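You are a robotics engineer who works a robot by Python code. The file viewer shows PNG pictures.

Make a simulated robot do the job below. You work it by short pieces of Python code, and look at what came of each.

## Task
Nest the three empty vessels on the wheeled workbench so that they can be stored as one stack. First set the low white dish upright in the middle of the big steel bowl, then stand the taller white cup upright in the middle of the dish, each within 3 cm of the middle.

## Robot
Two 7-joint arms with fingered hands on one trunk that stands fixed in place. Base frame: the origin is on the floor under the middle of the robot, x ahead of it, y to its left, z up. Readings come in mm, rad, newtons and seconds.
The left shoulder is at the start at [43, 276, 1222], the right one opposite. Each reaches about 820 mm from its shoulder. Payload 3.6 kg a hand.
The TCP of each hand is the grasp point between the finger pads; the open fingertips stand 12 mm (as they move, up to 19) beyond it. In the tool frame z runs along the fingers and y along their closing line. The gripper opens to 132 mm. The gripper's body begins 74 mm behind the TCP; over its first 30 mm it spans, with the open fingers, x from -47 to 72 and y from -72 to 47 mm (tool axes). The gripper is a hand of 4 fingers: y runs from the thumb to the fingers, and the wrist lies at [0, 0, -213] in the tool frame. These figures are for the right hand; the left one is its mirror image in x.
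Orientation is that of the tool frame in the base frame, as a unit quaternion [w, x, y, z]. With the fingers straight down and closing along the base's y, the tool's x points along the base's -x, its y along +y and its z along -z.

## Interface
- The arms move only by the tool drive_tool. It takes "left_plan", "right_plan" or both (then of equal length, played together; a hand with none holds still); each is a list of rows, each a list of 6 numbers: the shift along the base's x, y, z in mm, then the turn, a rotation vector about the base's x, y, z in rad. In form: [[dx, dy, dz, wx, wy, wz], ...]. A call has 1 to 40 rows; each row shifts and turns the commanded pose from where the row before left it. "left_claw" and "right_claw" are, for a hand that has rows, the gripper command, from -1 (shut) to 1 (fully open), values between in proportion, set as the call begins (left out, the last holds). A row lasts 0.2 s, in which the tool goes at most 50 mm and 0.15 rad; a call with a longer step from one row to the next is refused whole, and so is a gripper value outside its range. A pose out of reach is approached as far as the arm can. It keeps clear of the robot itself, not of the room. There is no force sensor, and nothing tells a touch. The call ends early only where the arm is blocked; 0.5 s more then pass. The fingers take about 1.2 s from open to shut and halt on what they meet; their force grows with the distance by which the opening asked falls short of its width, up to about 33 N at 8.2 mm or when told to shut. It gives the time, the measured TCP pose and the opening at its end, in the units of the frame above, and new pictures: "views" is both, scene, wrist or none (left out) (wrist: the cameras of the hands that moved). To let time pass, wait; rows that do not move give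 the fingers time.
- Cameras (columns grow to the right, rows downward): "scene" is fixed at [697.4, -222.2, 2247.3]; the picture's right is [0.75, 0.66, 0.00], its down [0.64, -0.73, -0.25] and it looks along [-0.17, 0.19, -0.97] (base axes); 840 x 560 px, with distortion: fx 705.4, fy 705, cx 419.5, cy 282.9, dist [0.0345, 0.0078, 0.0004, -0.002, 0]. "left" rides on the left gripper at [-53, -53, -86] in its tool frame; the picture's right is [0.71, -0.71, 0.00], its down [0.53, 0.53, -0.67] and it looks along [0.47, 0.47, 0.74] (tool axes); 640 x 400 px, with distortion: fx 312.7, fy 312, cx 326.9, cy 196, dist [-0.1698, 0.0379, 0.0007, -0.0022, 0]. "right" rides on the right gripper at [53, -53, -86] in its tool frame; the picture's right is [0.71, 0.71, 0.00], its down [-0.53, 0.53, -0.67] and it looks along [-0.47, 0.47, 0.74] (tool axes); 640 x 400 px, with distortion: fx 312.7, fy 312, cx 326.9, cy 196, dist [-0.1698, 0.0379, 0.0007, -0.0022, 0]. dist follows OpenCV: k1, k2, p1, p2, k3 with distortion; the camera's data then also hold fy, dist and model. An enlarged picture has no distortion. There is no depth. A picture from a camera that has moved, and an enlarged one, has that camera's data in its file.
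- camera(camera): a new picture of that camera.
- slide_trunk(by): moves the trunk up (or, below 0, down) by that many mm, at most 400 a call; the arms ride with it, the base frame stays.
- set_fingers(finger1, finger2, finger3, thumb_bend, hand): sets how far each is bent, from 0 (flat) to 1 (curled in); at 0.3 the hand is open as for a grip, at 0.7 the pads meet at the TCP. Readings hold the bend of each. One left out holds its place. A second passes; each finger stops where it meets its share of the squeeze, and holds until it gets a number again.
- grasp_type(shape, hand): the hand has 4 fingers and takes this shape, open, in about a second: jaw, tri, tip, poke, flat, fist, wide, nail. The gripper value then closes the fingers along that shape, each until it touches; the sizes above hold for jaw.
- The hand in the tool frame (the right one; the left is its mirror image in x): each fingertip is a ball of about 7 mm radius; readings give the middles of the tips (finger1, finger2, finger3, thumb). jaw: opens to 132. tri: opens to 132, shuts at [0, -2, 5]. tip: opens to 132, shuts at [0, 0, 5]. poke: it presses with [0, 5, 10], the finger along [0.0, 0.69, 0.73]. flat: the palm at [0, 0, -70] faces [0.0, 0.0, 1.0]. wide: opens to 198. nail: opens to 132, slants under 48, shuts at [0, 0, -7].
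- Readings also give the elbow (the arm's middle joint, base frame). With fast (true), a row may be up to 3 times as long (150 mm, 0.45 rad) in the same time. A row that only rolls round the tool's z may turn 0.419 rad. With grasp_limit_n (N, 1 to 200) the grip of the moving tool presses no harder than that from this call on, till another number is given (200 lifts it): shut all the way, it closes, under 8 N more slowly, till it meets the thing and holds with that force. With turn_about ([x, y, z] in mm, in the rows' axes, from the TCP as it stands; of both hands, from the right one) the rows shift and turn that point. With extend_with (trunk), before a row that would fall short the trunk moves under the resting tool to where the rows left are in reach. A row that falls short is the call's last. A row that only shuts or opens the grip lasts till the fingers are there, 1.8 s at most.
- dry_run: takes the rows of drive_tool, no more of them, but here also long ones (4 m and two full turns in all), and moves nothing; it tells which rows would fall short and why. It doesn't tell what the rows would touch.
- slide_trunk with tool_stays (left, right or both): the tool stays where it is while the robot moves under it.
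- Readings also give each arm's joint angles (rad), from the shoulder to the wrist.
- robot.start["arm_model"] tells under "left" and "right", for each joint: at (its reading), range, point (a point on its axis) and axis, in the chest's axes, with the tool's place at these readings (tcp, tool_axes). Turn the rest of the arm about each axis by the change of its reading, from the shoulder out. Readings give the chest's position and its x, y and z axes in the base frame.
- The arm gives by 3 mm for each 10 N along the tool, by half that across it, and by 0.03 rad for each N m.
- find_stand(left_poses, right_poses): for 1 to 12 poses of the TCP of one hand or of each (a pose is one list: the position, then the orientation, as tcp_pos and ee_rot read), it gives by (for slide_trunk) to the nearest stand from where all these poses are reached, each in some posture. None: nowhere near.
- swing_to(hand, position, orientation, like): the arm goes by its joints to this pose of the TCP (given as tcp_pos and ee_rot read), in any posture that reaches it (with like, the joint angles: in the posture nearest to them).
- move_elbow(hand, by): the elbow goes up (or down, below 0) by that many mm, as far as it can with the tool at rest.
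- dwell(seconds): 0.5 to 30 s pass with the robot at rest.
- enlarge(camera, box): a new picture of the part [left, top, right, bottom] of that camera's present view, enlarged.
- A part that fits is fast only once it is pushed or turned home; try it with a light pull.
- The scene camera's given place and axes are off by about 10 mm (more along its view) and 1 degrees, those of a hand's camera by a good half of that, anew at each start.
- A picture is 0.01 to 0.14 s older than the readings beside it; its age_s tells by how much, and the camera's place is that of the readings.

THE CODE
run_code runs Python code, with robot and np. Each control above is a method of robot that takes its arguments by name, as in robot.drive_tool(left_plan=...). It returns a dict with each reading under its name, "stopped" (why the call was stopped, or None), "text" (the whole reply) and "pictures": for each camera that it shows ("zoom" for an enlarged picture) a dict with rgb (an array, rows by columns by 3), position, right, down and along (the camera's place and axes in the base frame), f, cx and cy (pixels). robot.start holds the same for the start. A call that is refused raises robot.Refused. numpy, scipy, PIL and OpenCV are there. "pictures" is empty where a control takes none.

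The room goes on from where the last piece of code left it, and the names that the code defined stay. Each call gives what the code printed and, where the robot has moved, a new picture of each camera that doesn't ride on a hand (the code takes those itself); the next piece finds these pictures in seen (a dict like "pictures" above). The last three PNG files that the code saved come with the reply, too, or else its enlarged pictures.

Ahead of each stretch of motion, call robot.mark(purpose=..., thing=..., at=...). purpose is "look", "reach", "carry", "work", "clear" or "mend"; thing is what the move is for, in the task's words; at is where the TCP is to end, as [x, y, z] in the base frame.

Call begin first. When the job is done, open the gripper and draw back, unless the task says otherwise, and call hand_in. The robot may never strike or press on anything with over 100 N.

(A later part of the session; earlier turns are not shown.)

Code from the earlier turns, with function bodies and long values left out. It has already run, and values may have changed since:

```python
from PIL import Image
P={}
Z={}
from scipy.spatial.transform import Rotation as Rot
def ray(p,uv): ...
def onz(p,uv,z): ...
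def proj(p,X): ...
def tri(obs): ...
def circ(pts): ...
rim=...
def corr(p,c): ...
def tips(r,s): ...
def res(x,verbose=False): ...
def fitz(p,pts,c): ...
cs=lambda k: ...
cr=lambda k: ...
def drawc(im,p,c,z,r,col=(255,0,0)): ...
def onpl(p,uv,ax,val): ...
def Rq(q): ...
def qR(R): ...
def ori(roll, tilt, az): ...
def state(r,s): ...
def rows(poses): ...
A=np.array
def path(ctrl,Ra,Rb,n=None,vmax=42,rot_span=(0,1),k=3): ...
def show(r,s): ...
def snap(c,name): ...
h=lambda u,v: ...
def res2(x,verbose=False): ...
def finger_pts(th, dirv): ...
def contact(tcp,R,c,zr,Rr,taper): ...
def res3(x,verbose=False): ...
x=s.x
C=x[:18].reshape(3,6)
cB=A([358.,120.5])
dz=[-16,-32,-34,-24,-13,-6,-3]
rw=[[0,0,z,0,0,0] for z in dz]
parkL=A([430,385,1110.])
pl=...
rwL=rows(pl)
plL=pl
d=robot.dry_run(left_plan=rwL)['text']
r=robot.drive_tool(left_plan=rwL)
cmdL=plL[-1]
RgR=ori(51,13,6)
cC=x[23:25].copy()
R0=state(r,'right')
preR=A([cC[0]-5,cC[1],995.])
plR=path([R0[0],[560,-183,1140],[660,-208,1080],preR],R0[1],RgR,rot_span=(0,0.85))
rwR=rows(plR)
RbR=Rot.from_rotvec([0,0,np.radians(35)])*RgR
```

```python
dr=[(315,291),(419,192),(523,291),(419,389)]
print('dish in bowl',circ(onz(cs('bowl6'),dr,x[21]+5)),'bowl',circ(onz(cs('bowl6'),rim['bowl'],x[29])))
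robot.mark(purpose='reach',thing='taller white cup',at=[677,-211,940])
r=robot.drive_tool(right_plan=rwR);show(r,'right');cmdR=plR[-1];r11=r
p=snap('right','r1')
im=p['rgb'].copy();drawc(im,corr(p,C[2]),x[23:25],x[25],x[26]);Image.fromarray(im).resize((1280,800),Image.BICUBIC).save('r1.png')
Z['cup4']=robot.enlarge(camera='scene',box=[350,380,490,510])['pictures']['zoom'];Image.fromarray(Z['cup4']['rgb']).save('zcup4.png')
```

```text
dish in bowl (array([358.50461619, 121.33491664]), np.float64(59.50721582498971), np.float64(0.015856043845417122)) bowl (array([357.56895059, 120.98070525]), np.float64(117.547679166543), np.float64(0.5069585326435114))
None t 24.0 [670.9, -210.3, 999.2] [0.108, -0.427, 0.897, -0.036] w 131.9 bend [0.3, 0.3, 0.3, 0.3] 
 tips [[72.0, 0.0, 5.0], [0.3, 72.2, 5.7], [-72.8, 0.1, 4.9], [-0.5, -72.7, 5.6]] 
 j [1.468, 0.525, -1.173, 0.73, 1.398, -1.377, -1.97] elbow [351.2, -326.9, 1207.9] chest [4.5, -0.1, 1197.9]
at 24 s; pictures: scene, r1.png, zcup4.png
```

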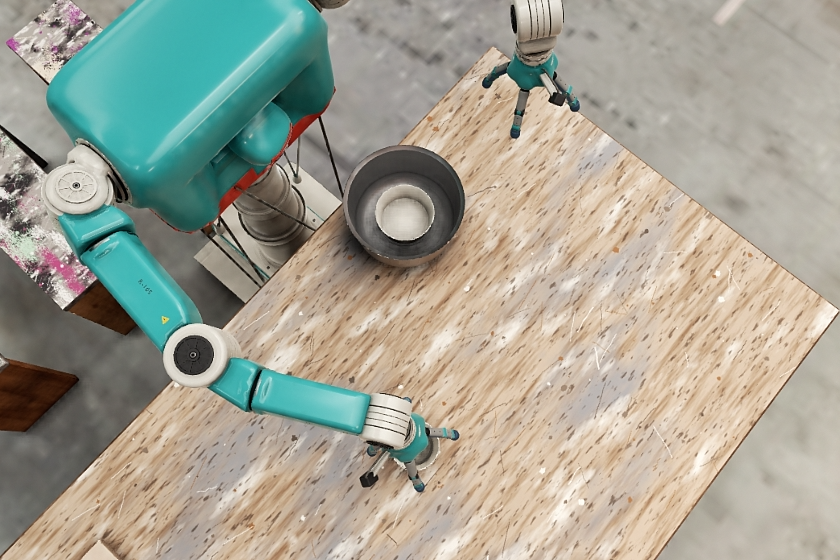

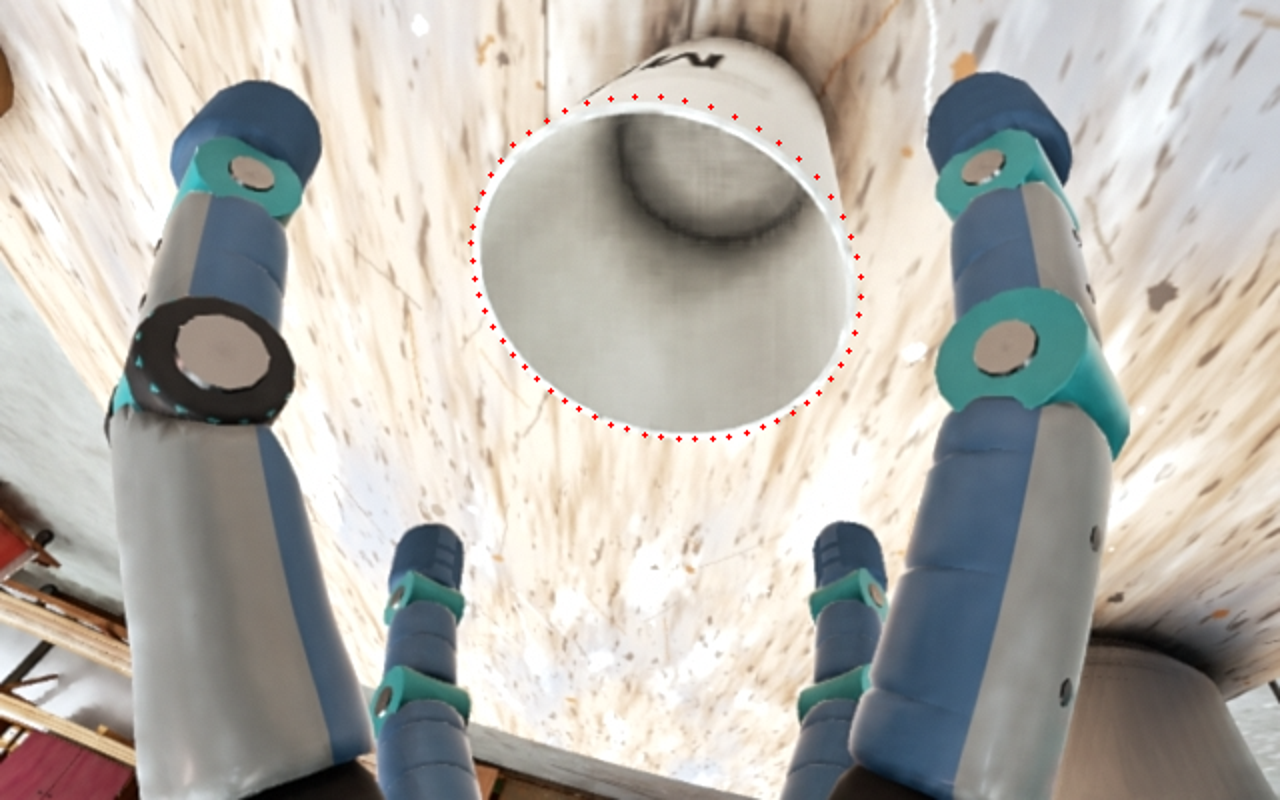

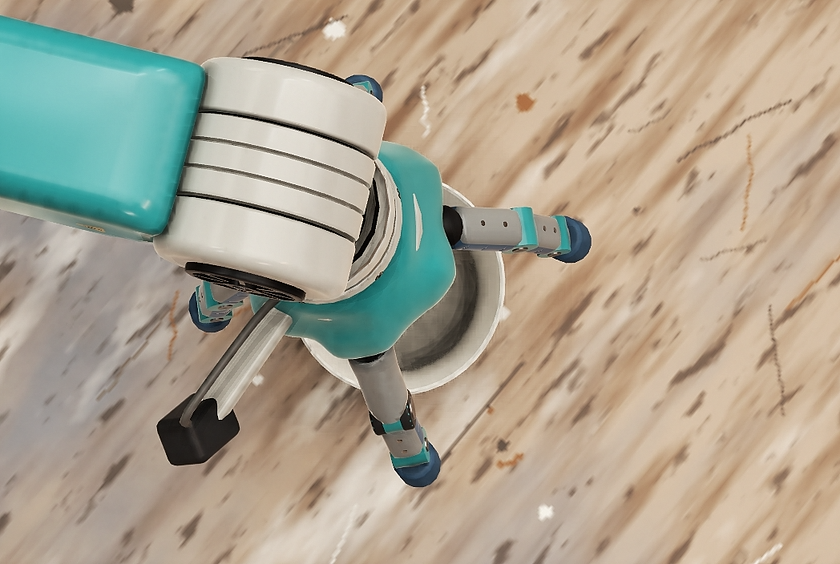

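```python
rw=[[2.5,0,-18,0,0,0],[3,0,-24,0,0,0],[1.3,0,-13,0,0,0],[0.2,0,-5,0,0,0]]
d=robot.dry_run(right_plan=rw)['text'];print(d);assert d.startswith('every')
r=robot.drive_tool(right_plan=rw);show(r,'right');r12=r
cmdR=(cmdR[0]+np.sum(rw,0)[:3],cmdR[1])
p=snap('right','r2')
if r['stopped'] is None and np.linalg.norm(A(r['right_tcp_pos'])[:2]-cC)<6:
    r=robot.drive_tool(right_plan=[[0]*6],right_claw=-1,grasp_limit_n=12);show(r,'right');r13=r;print(np.round(tips(r,'right'),1))
    p=snap('right','r3')
    im=p['rgb'].copy();drawc(im,corr(p,C[2]),x[23:25],x[25],x[26]);Image.fromarray(im).resize((1280,800),Image.BICUBIC).save('r3.png')
```

```text
every row is in reach
right fingertips at the last pose, as now bent (base frame): [[635.0, -267.0, 921.0], [624.0, -166.0, 921.0], [723.0, -155.0, 944.0], [734.0, -257.0, 944.0]]
None t 25.2 [675.9, -212.9, 936.9] [0.107, -0.427, 0.897, -0.037] w 131.9 bend [0.3, 0.3, 0.3, 0.3] 
 tips [[72.0, 0.0, 5.0], [0.3, 72.2, 5.7], [-72.8, 0.1, 4.9], [-0.5, -72.7, 5.6]] 
 j [1.398, 0.426, -1.171, 0.572, 1.367, -1.274, -2.049] elbow [350.4, -301.7, 1174.5] chest [4.6, -0.1, 1197.9]
None t 28.4 [676.2, -211.5, 937.8] [0.107, -0.427, 0.897, -0.036] w 79.5 bend [0.45, 0.45, 0.46, 0.47] 
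 tips [[47.7, 0.3, 5.4], [0.1, 49.5, 5.3], [-47.7, 0.3, 5.2], [-0.4, -45.5, 5.1]] 
 j [1.4, 0.426, -1.171, 0.572, 1.367, -1.274, -2.049] elbow [352.2, -302.9, 1173.4] chest [4.6, -0.1, 1197.9]
[[ 648.  -248.1  924.8]
 [ 639.8 -180.1  924.9]
 [ 706.3 -174.3  940.4]
 [ 712.1 -239.8  940. ]]
at 28 s; pictures: scene, r2.png, r3.png
```

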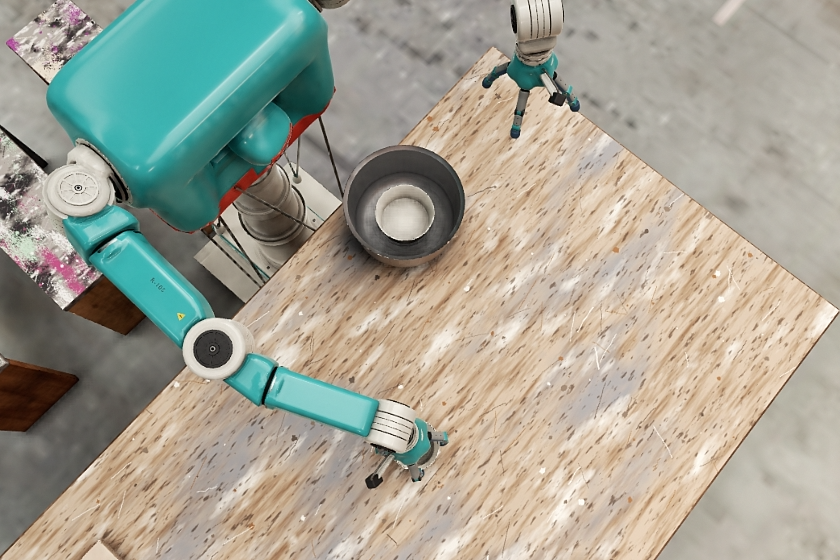

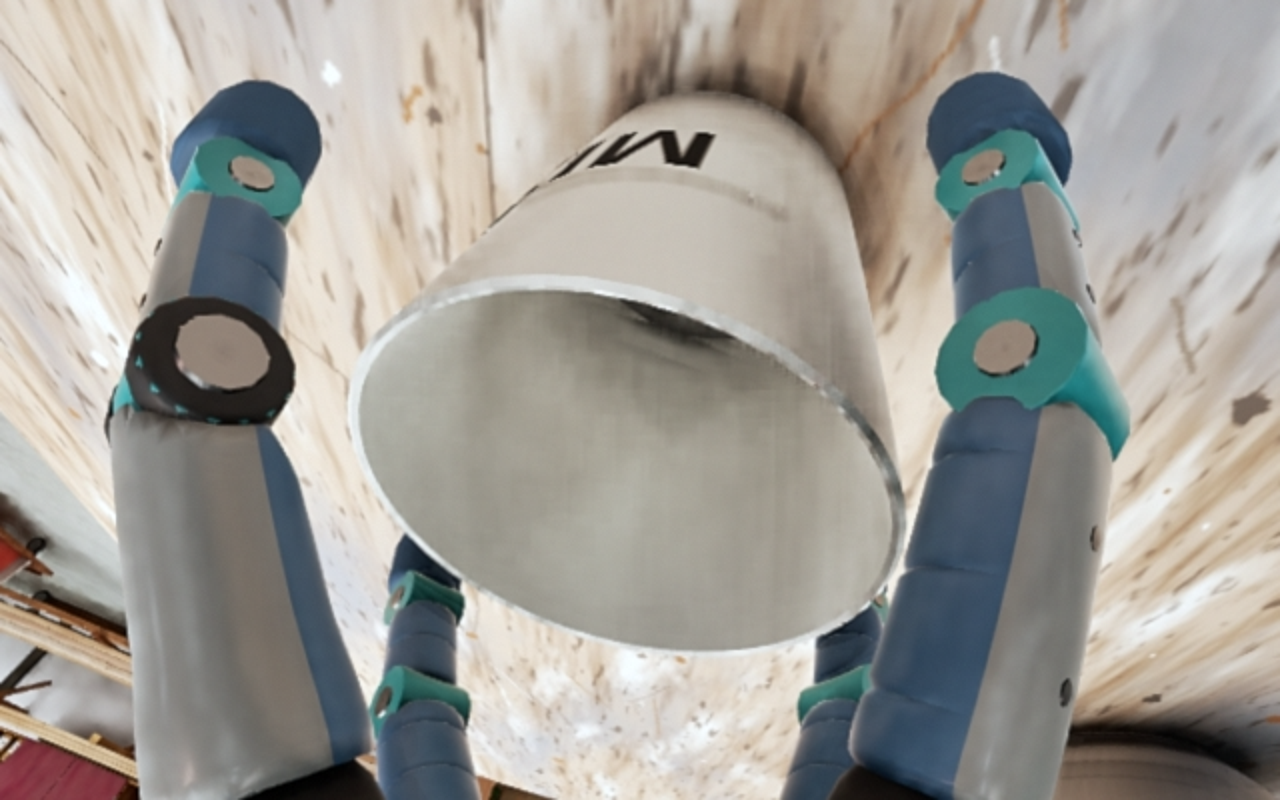

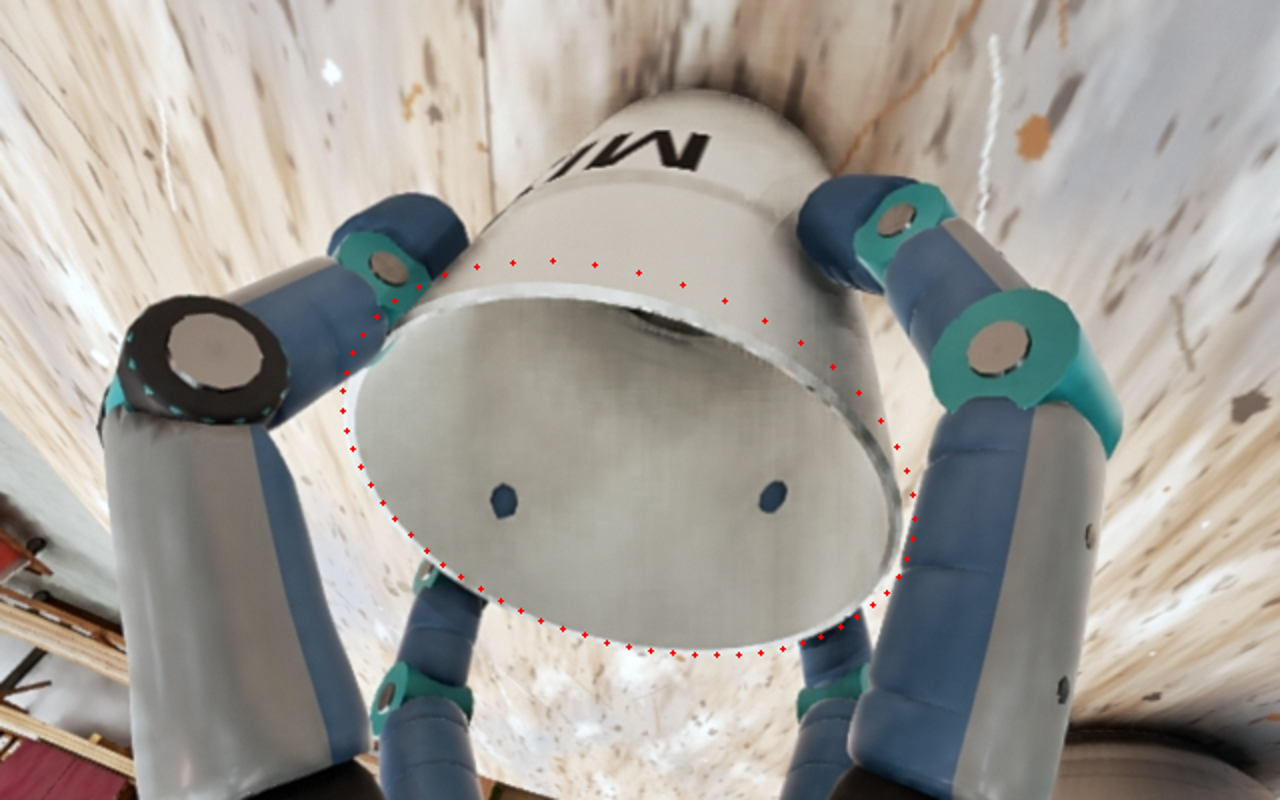

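```python
cDish=A([358.5,121.3])
end=A([cDish[0]+0.5,cDish[1]-0.5,1070.])
pl=path([cmdR[0],cmdR[0]+[0,0,55],[640,-172,1060],[540,-68,1108],[400,78,1104],end+[3,-3,22],end],cmdR[1],RbR,vmax=40,rot_span=(0.12,0.9))
rw=rows(pl)
for p_,_ in pl: print(np.round(p_),round(np.linalg.norm(p_[:2]-cB)),round(p_[2]-937.8-120))
d=robot.dry_run(right_plan=rw+[[0,0,-125,0,0,0]])['text'];print(d)
assert d.startswith('every')
robot.mark(purpose='carry',thing='taller white cup',at=[358.5,121,946])
r=robot.drive_tool(right_plan=rw);show(r,'right');r14=r;cmdR=pl[-1];print(np.round(tips(r,'right').mean(0),1))
p=snap('right','r4')
im=p['rgb'].copy();drawc(im,corr(p,C[2]),x[27:29],x[29],x[30]);drawc(im,corr(p,C[2]),cDish,x[21]+5,60,(0,0,255));Image.fromarray(im).resize((1280,800),Image.BICUBIC).save('r4.png')
Z['bowl7']=robot.enlarge(camera='scene',box=[325,130,485,290])['pictures']['zoom'];Image.fromarray(Z['bowl7']['rgb']).save('zbowl7.png')
```

```text
[ 678. -211.  935.] 460 -123
[ 677. -210.  949.] 460 -109
[ 673. -206.  979.] 454 -79
[ 660. -193. 1014.] 436 -44
[ 641. -173. 1042.] 408 -16
[ 618. -149. 1063.] 375 5
[ 593. -123. 1079.] 339 21
[ 567.  -96. 1090.] 301 33
[ 540.  -68. 1098.] 263 40
[ 513.  -40. 1102.] 223 44
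[ 486.  -12. 1104.] 184 46
[ 459.   17. 1105.] 145 47
[ 431.   45. 1103.] 105 45
[ 404.   74. 1100.] 66 43
[ 377.  102. 1094.] 27 36
[ 362.  118. 1079.] 4 22
[ 359.  121. 1070.] 1 12
every row is in reach
right fingertips at the last pose, as now bent (base frame): [[357.0, 74.0, 935.0], [312.0, 125.0, 935.0], [362.0, 167.0, 950.0], [404.0, 117.0, 950.0]]
None t 32.8 [360.5, 121.3, 1072.0] [0.113, -0.678, 0.726, -0.002] w 79.0 bend [0.45, 0.45, 0.46, 0.47] 
 tips [[46.4, -0.2, 5.3], [0.1, 49.5, 5.3], [-47.7, 0.3, 5.2], [-0.4, -45.5, 5.1]] 
 j [1.717, 0.182, -1.161, 1.581, 1.468, -1.545, -1.333] elbow [345.4, -197.0, 1249.9] chest [4.5, 0.0, 1197.9]
[ 360.4  122.6 1066.8]
at 33 s; pictures: scene, r4.png, zbowl7.png
```

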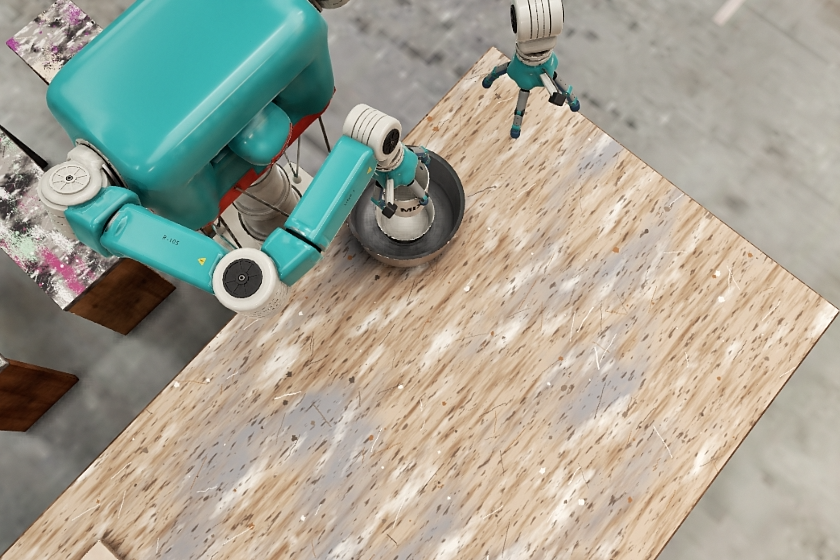

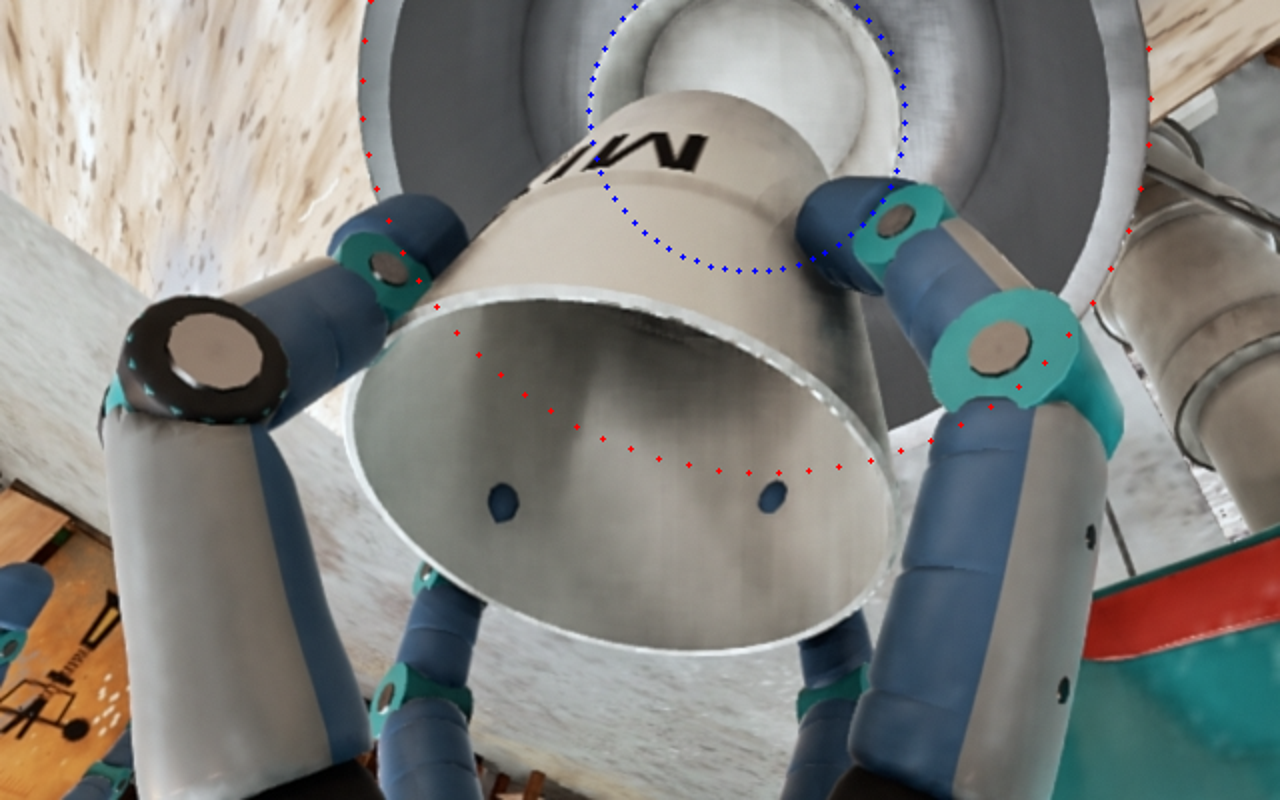

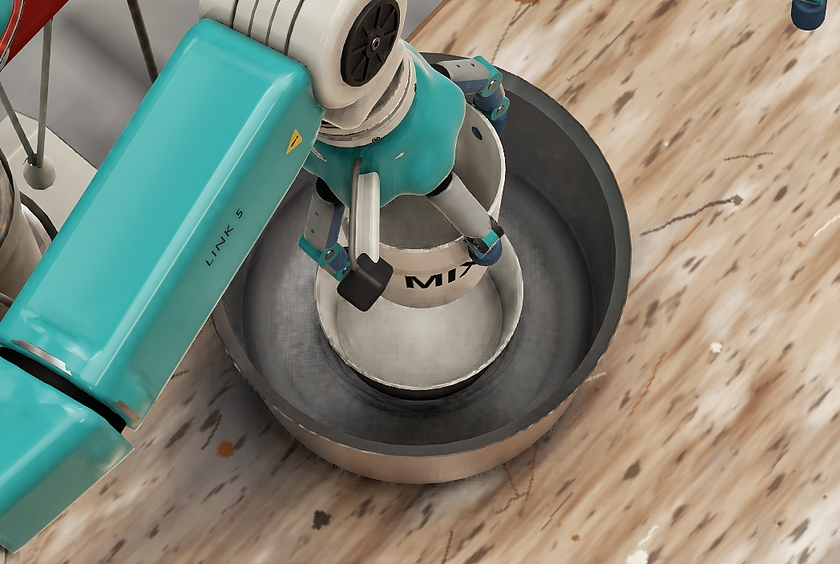

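```python
dz=[-16,-32,-33,-23,-12,-6,-3]
rw=[[0,0,z,0,0,0] for z in dz];rw[0][:2]=[-0.5,-0.4];rw[1][:2]=[-0.8,-0.5]
r=robot.drive_tool(right_plan=rw);show(r,'right');r15=r
cmdR=(cmdR[0]+np.sum(rw,0)[:3],cmdR[1]);print(cmdR[0],np.round(tips(r,'right').mean(0),1))
p=snap('right','r5')
Image.fromarray(np.hstack([P['r4']['rgb'],P['r5']['rgb']])).save('cmp.png')
Z['bowl8']=robot.enlarge(camera='scene',box=[325,130,485,290])['pictures']['zoom'];Image.fromarray(Z['bowl8']['rgb']).save('zbowl8.png')
```

```text
None t 34.7 [357.4, 118.7, 947.4] [0.113, -0.678, 0.726, -0.003] w 79.3 bend [0.45, 0.45, 0.46, 0.47] 
 tips [[46.4, -0.2, 5.3], [-0.6, 48.3, 4.9], [-47.7, 0.3, 5.2], [-0.4, -45.5, 5.1]] 
 j [1.522, 0.124, -1.358, 1.593, 1.258, -1.386, -1.292] elbow [346.5, -199.3, 1181.7] chest [4.4, -0.1, 1197.9]
[357.7 119.9 945. ] [357.6 120.1 942.4]
at 35 s; pictures: scene, r5.png, cmp.png, zbowl8.png
```

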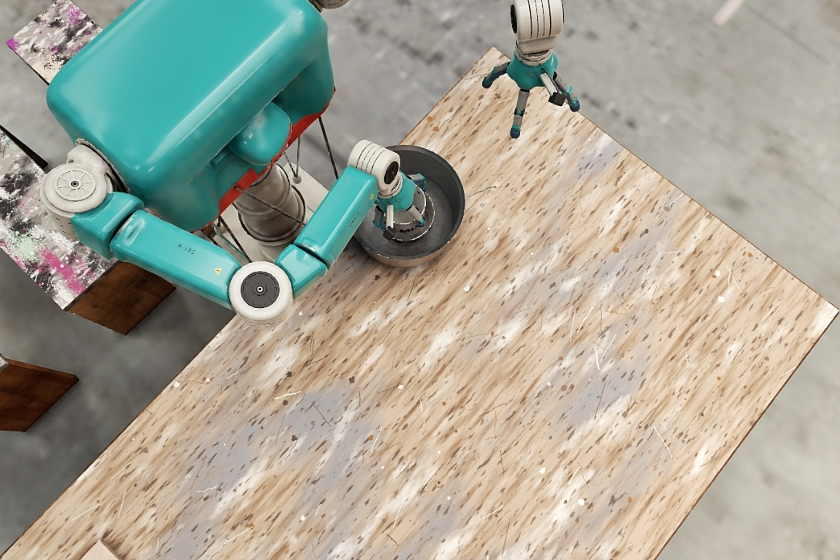

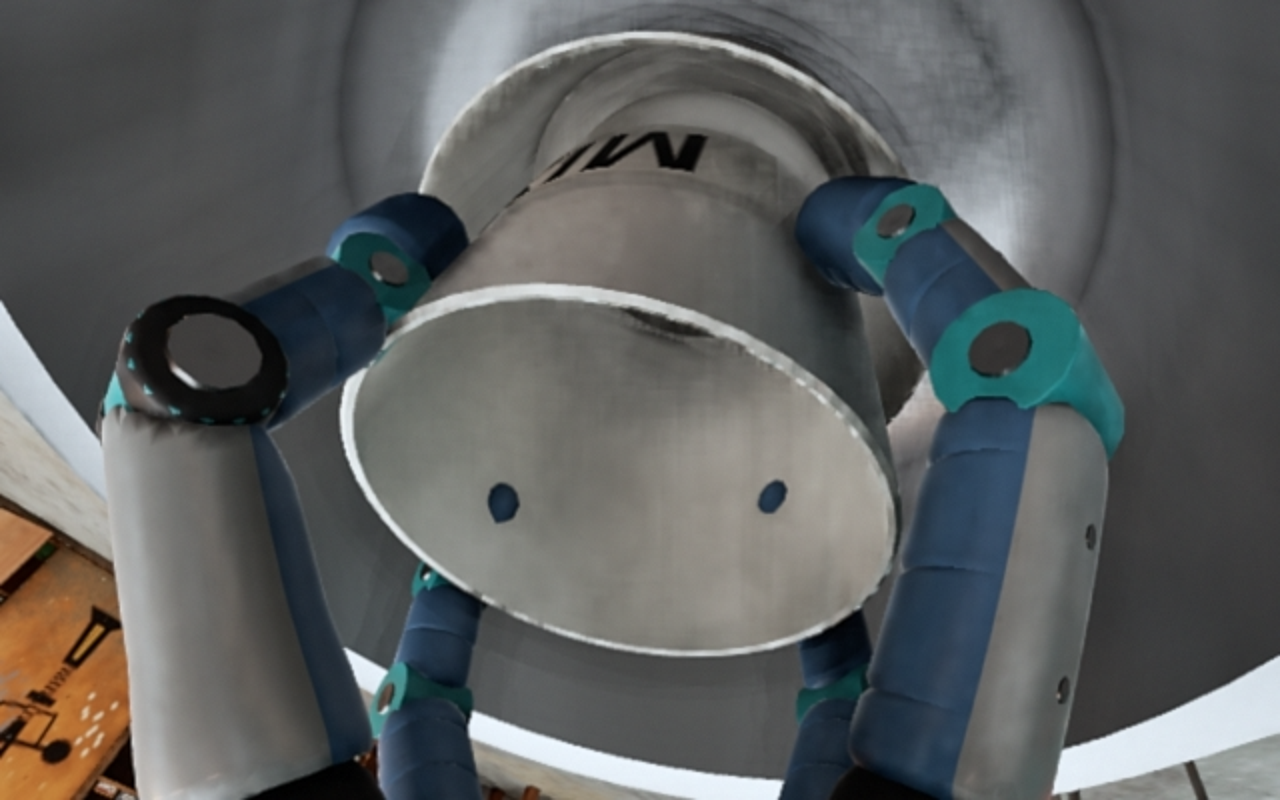

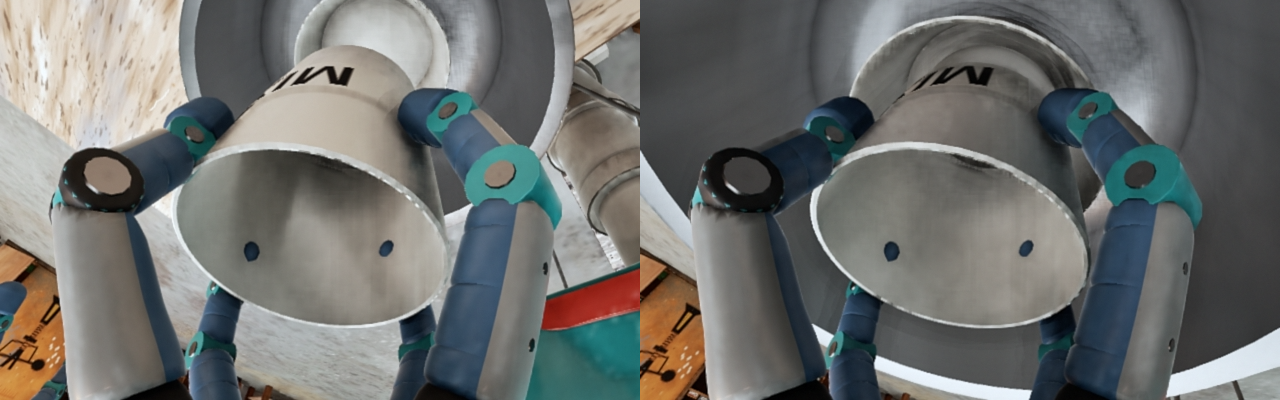

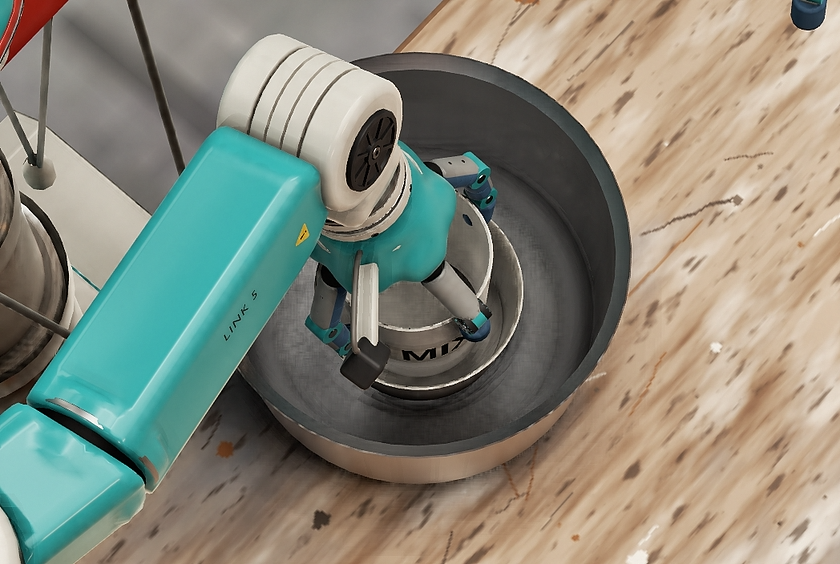

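```python
r=robot.drive_tool(right_plan=[[0,0,-2.2,0,0,0]]);show(r,'right');cmdR=(cmdR[0]+[0,0,-2.2],cmdR[1])
p=snap('right','r6')
robot.mark(purpose='clear',thing='taller white cup',at=[358,120,945])
r=robot.drive_tool(right_plan=[[0]*6],right_claw=0.95);show(r,'right');r16=r
p=snap('right','r7')
Image.fromarray(np.hstack([P['r6']['rgb'],P['r7']['rgb']])).save('cmp.png')
```

```text
None t 35.4 [358.3, 118.9, 945.5] [0.113, -0.678, 0.726, -0.002] w 79.4 bend [0.45, 0.45, 0.46, 0.46] 
 tips [[46.4, -0.2, 5.3], [-0.6, 48.3, 4.9], [-47.7, 0.3, 5.2], [-0.4, -45.5, 5.1]] 
 j [1.518, 0.122, -1.36, 1.588, 1.257, -1.382, -1.295] elbow [346.1, -202.7, 1180.0] chest [4.4, 0.0, 1197.9]
None t 37.0 [358.1, 119.0, 945.4] [0.113, -0.678, 0.726, -0.003] w 129.1 bend [0.31, 0.31, 0.31, 0.31] 
 tips [[72.6, -0.2, 4.1], [0.2, 71.3, 4.6], [-70.6, 0.1, 4.7], [0.6, -71.0, 4.6]] 
 j [1.518, 0.122, -1.36, 1.588, 1.255, -1.382, -1.295] elbow [346.1, -202.7, 1180.0] chest [4.4, 0.0, 1197.9]
at 37 s; pictures: scene, r6.png, r7.png, cmp.png
```

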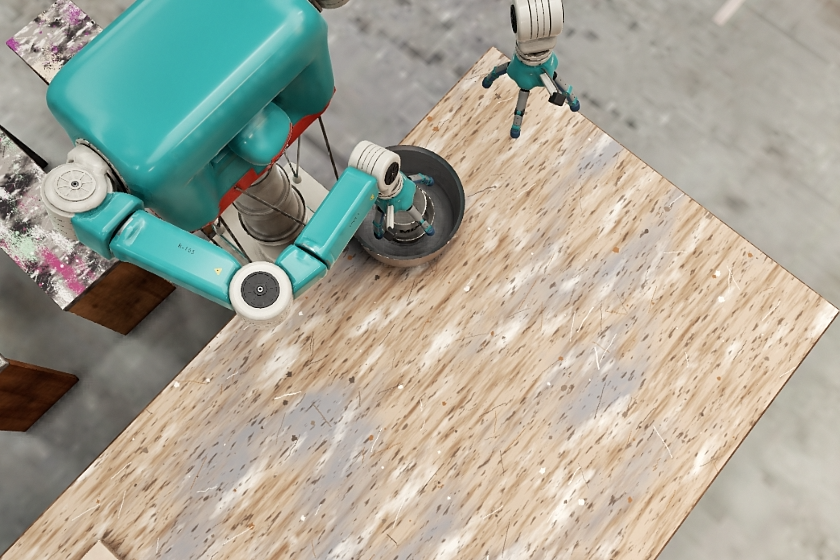

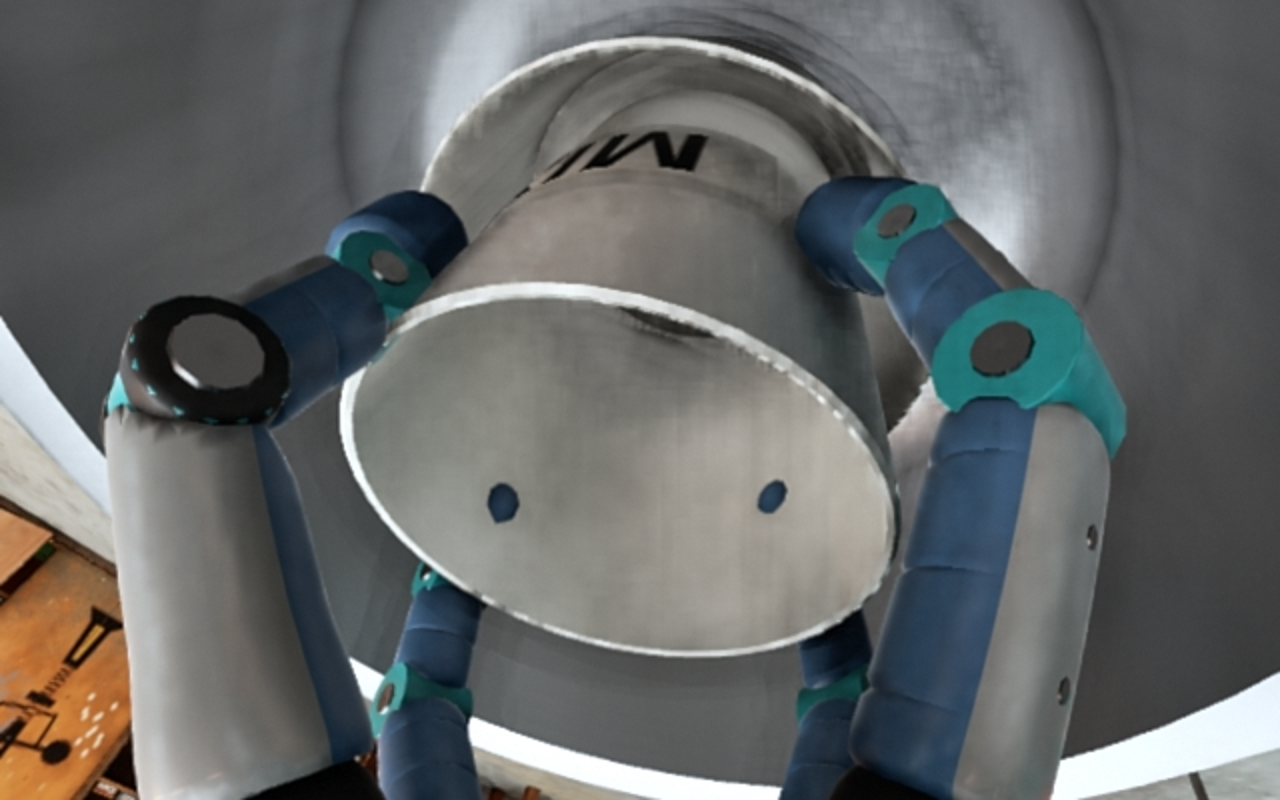

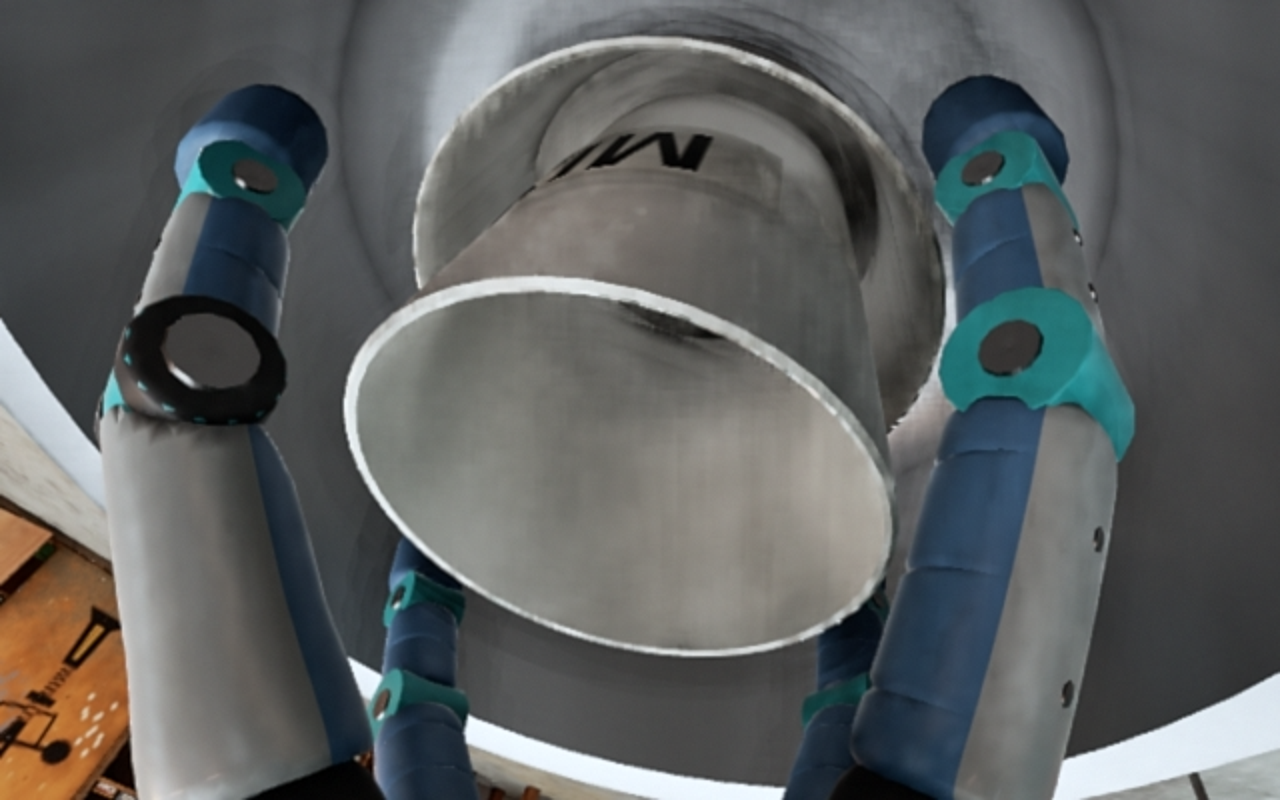

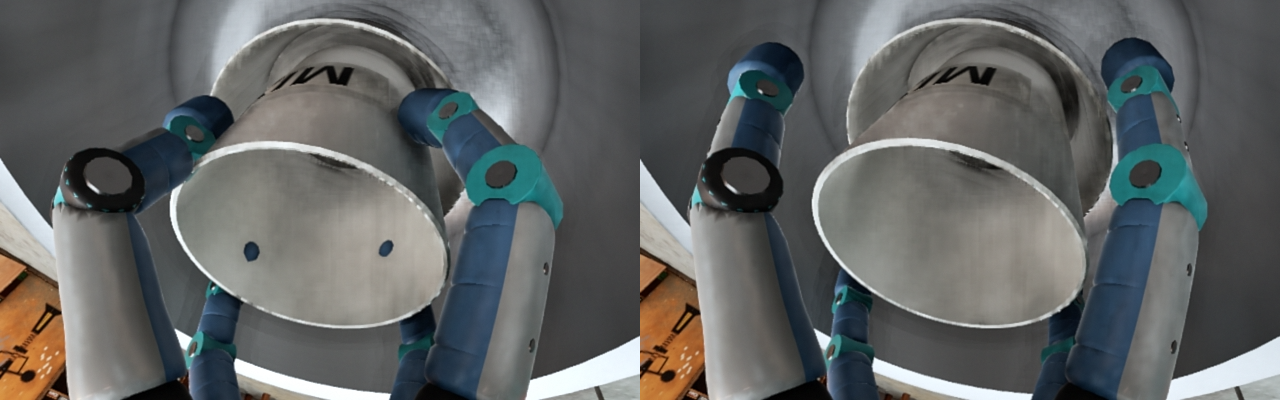

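```python
parkR=A([440,-130,1130.])
pl=path([cmdR[0],cmdR[0]+[0,0,55],cmdR[0]+[0,0,110],[372,75,1115],[420,-65,1130],parkR],cmdR[1],ori(55,10,15),vmax=42,rot_span=(0.35,1))
rw=rows(pl)
for p_,_ in pl: print(np.round(p_))
d=robot.dry_run(right_plan=rw)['text'];print(d);assert d.startswith('every')
robot.mark(purpose='clear',thing='taller white cup',at=list(map(float,parkR)))
r=robot.drive_tool(right_plan=rw,right_claw=1);show(r,'right');cmdR=pl[-1]
Z['fin']=robot.enlarge(camera='scene',box=[325,130,485,290])['pictures']['zoom'];Image.fromarray(Z['fin']['rgb']).save('zfin.png')
im=Z['fin']['rgb'].copy();pc=cs('fin')
drawc(im,pc,x[27:29],x[29],x[30]);drawc(im,pc,x[27:29],x[21]+5,60,(0,0,255));drawc(im,pc,x[27:29],x[25]+7.5,44.9,(0,200,0))
Image.fromarray(im).save('zfin_o.png')
```

```text
[358. 120. 943.]
[358. 120. 956.]
[358. 120. 987.]
[ 358.  117. 1025.]
[ 362.  107. 1062.]
[ 370.   83. 1091.]
[ 381.   50. 1107.]
[ 393.   15. 1117.]
[ 405.  -21. 1123.]
[ 417.  -58. 1127.]
[ 429.  -95. 1129.]
[ 437. -120. 1130.]
[ 440. -130. 1130.]
every row is in reach
right fingertips at the last pose, as now bent (base frame): [[400.0, -189.0, 1118.0], [383.0, -89.0, 1120.0], [481.0, -72.0, 1137.0], [498.0, -171.0, 1136.0]]
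None t 40.0 [439.4, -130.9, 1132.1] [0.087, -0.461, 0.883, -0.017] w 131.5 bend [0.3, 0.3, 0.3, 0.3] 
 tips [[72.3, 0.5, 5.1], [-0.7, 73.5, 4.2], [-72.9, 0.5, 5.4], [0.3, -73.0, 5.1]] 
 j [1.574, 0.857, -1.018, 1.866, 1.641, -1.719, -1.182] elbow [322.8, -408.6, 1270.8] chest [3.0, -0.9, 1197.1]
at 40 s; pictures: scene, zfin.png, zfin_o.png
```

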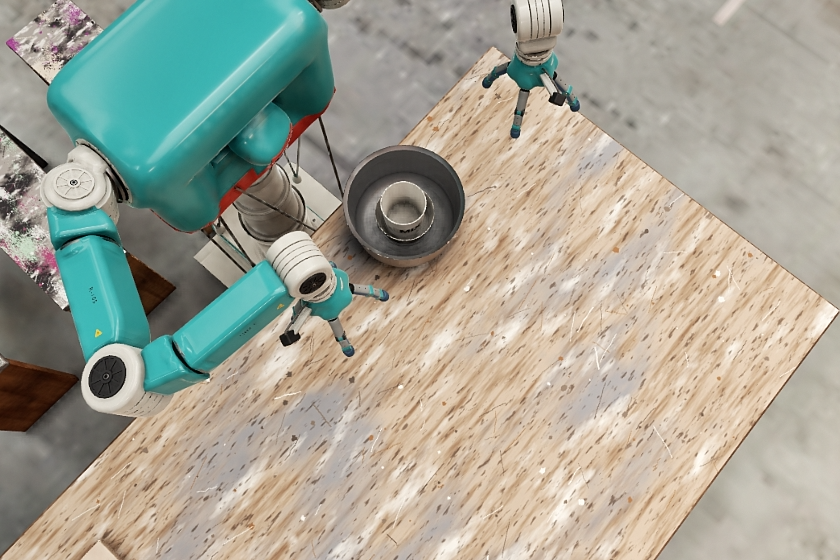

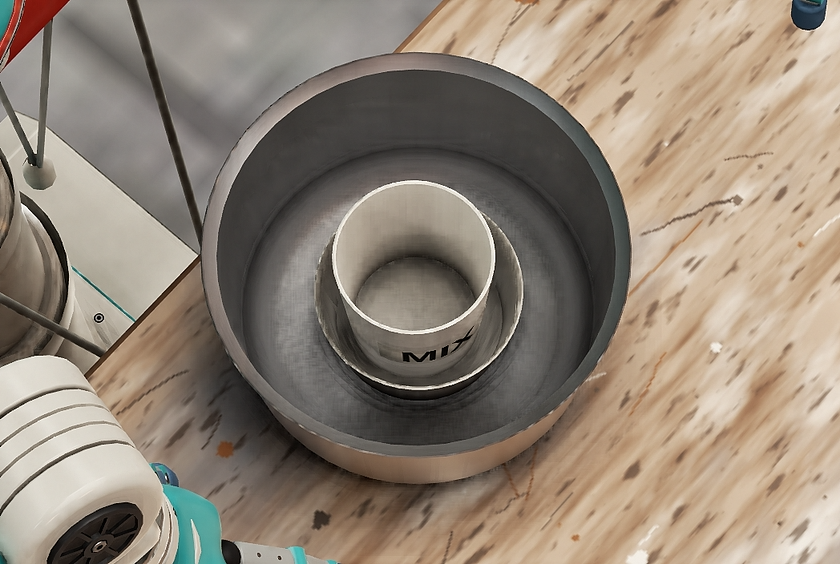

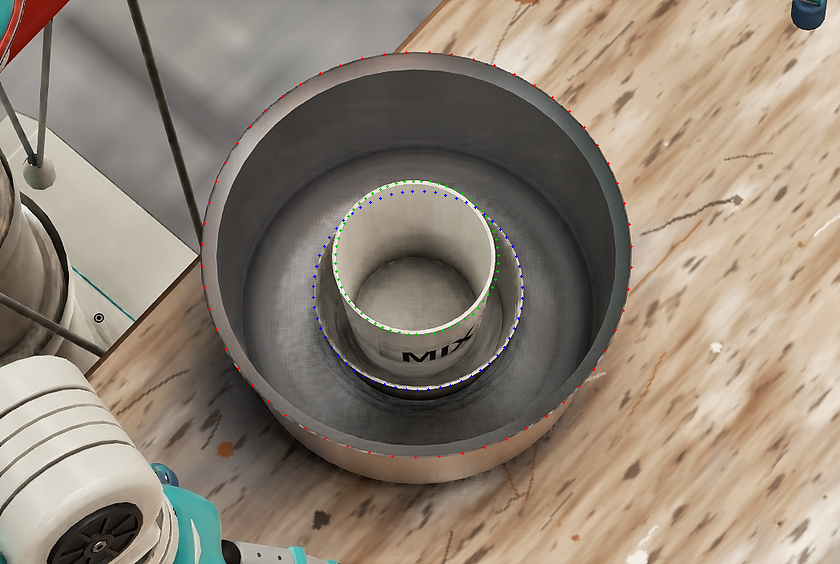

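Request:
hand_in()

```text
Handed in.
```

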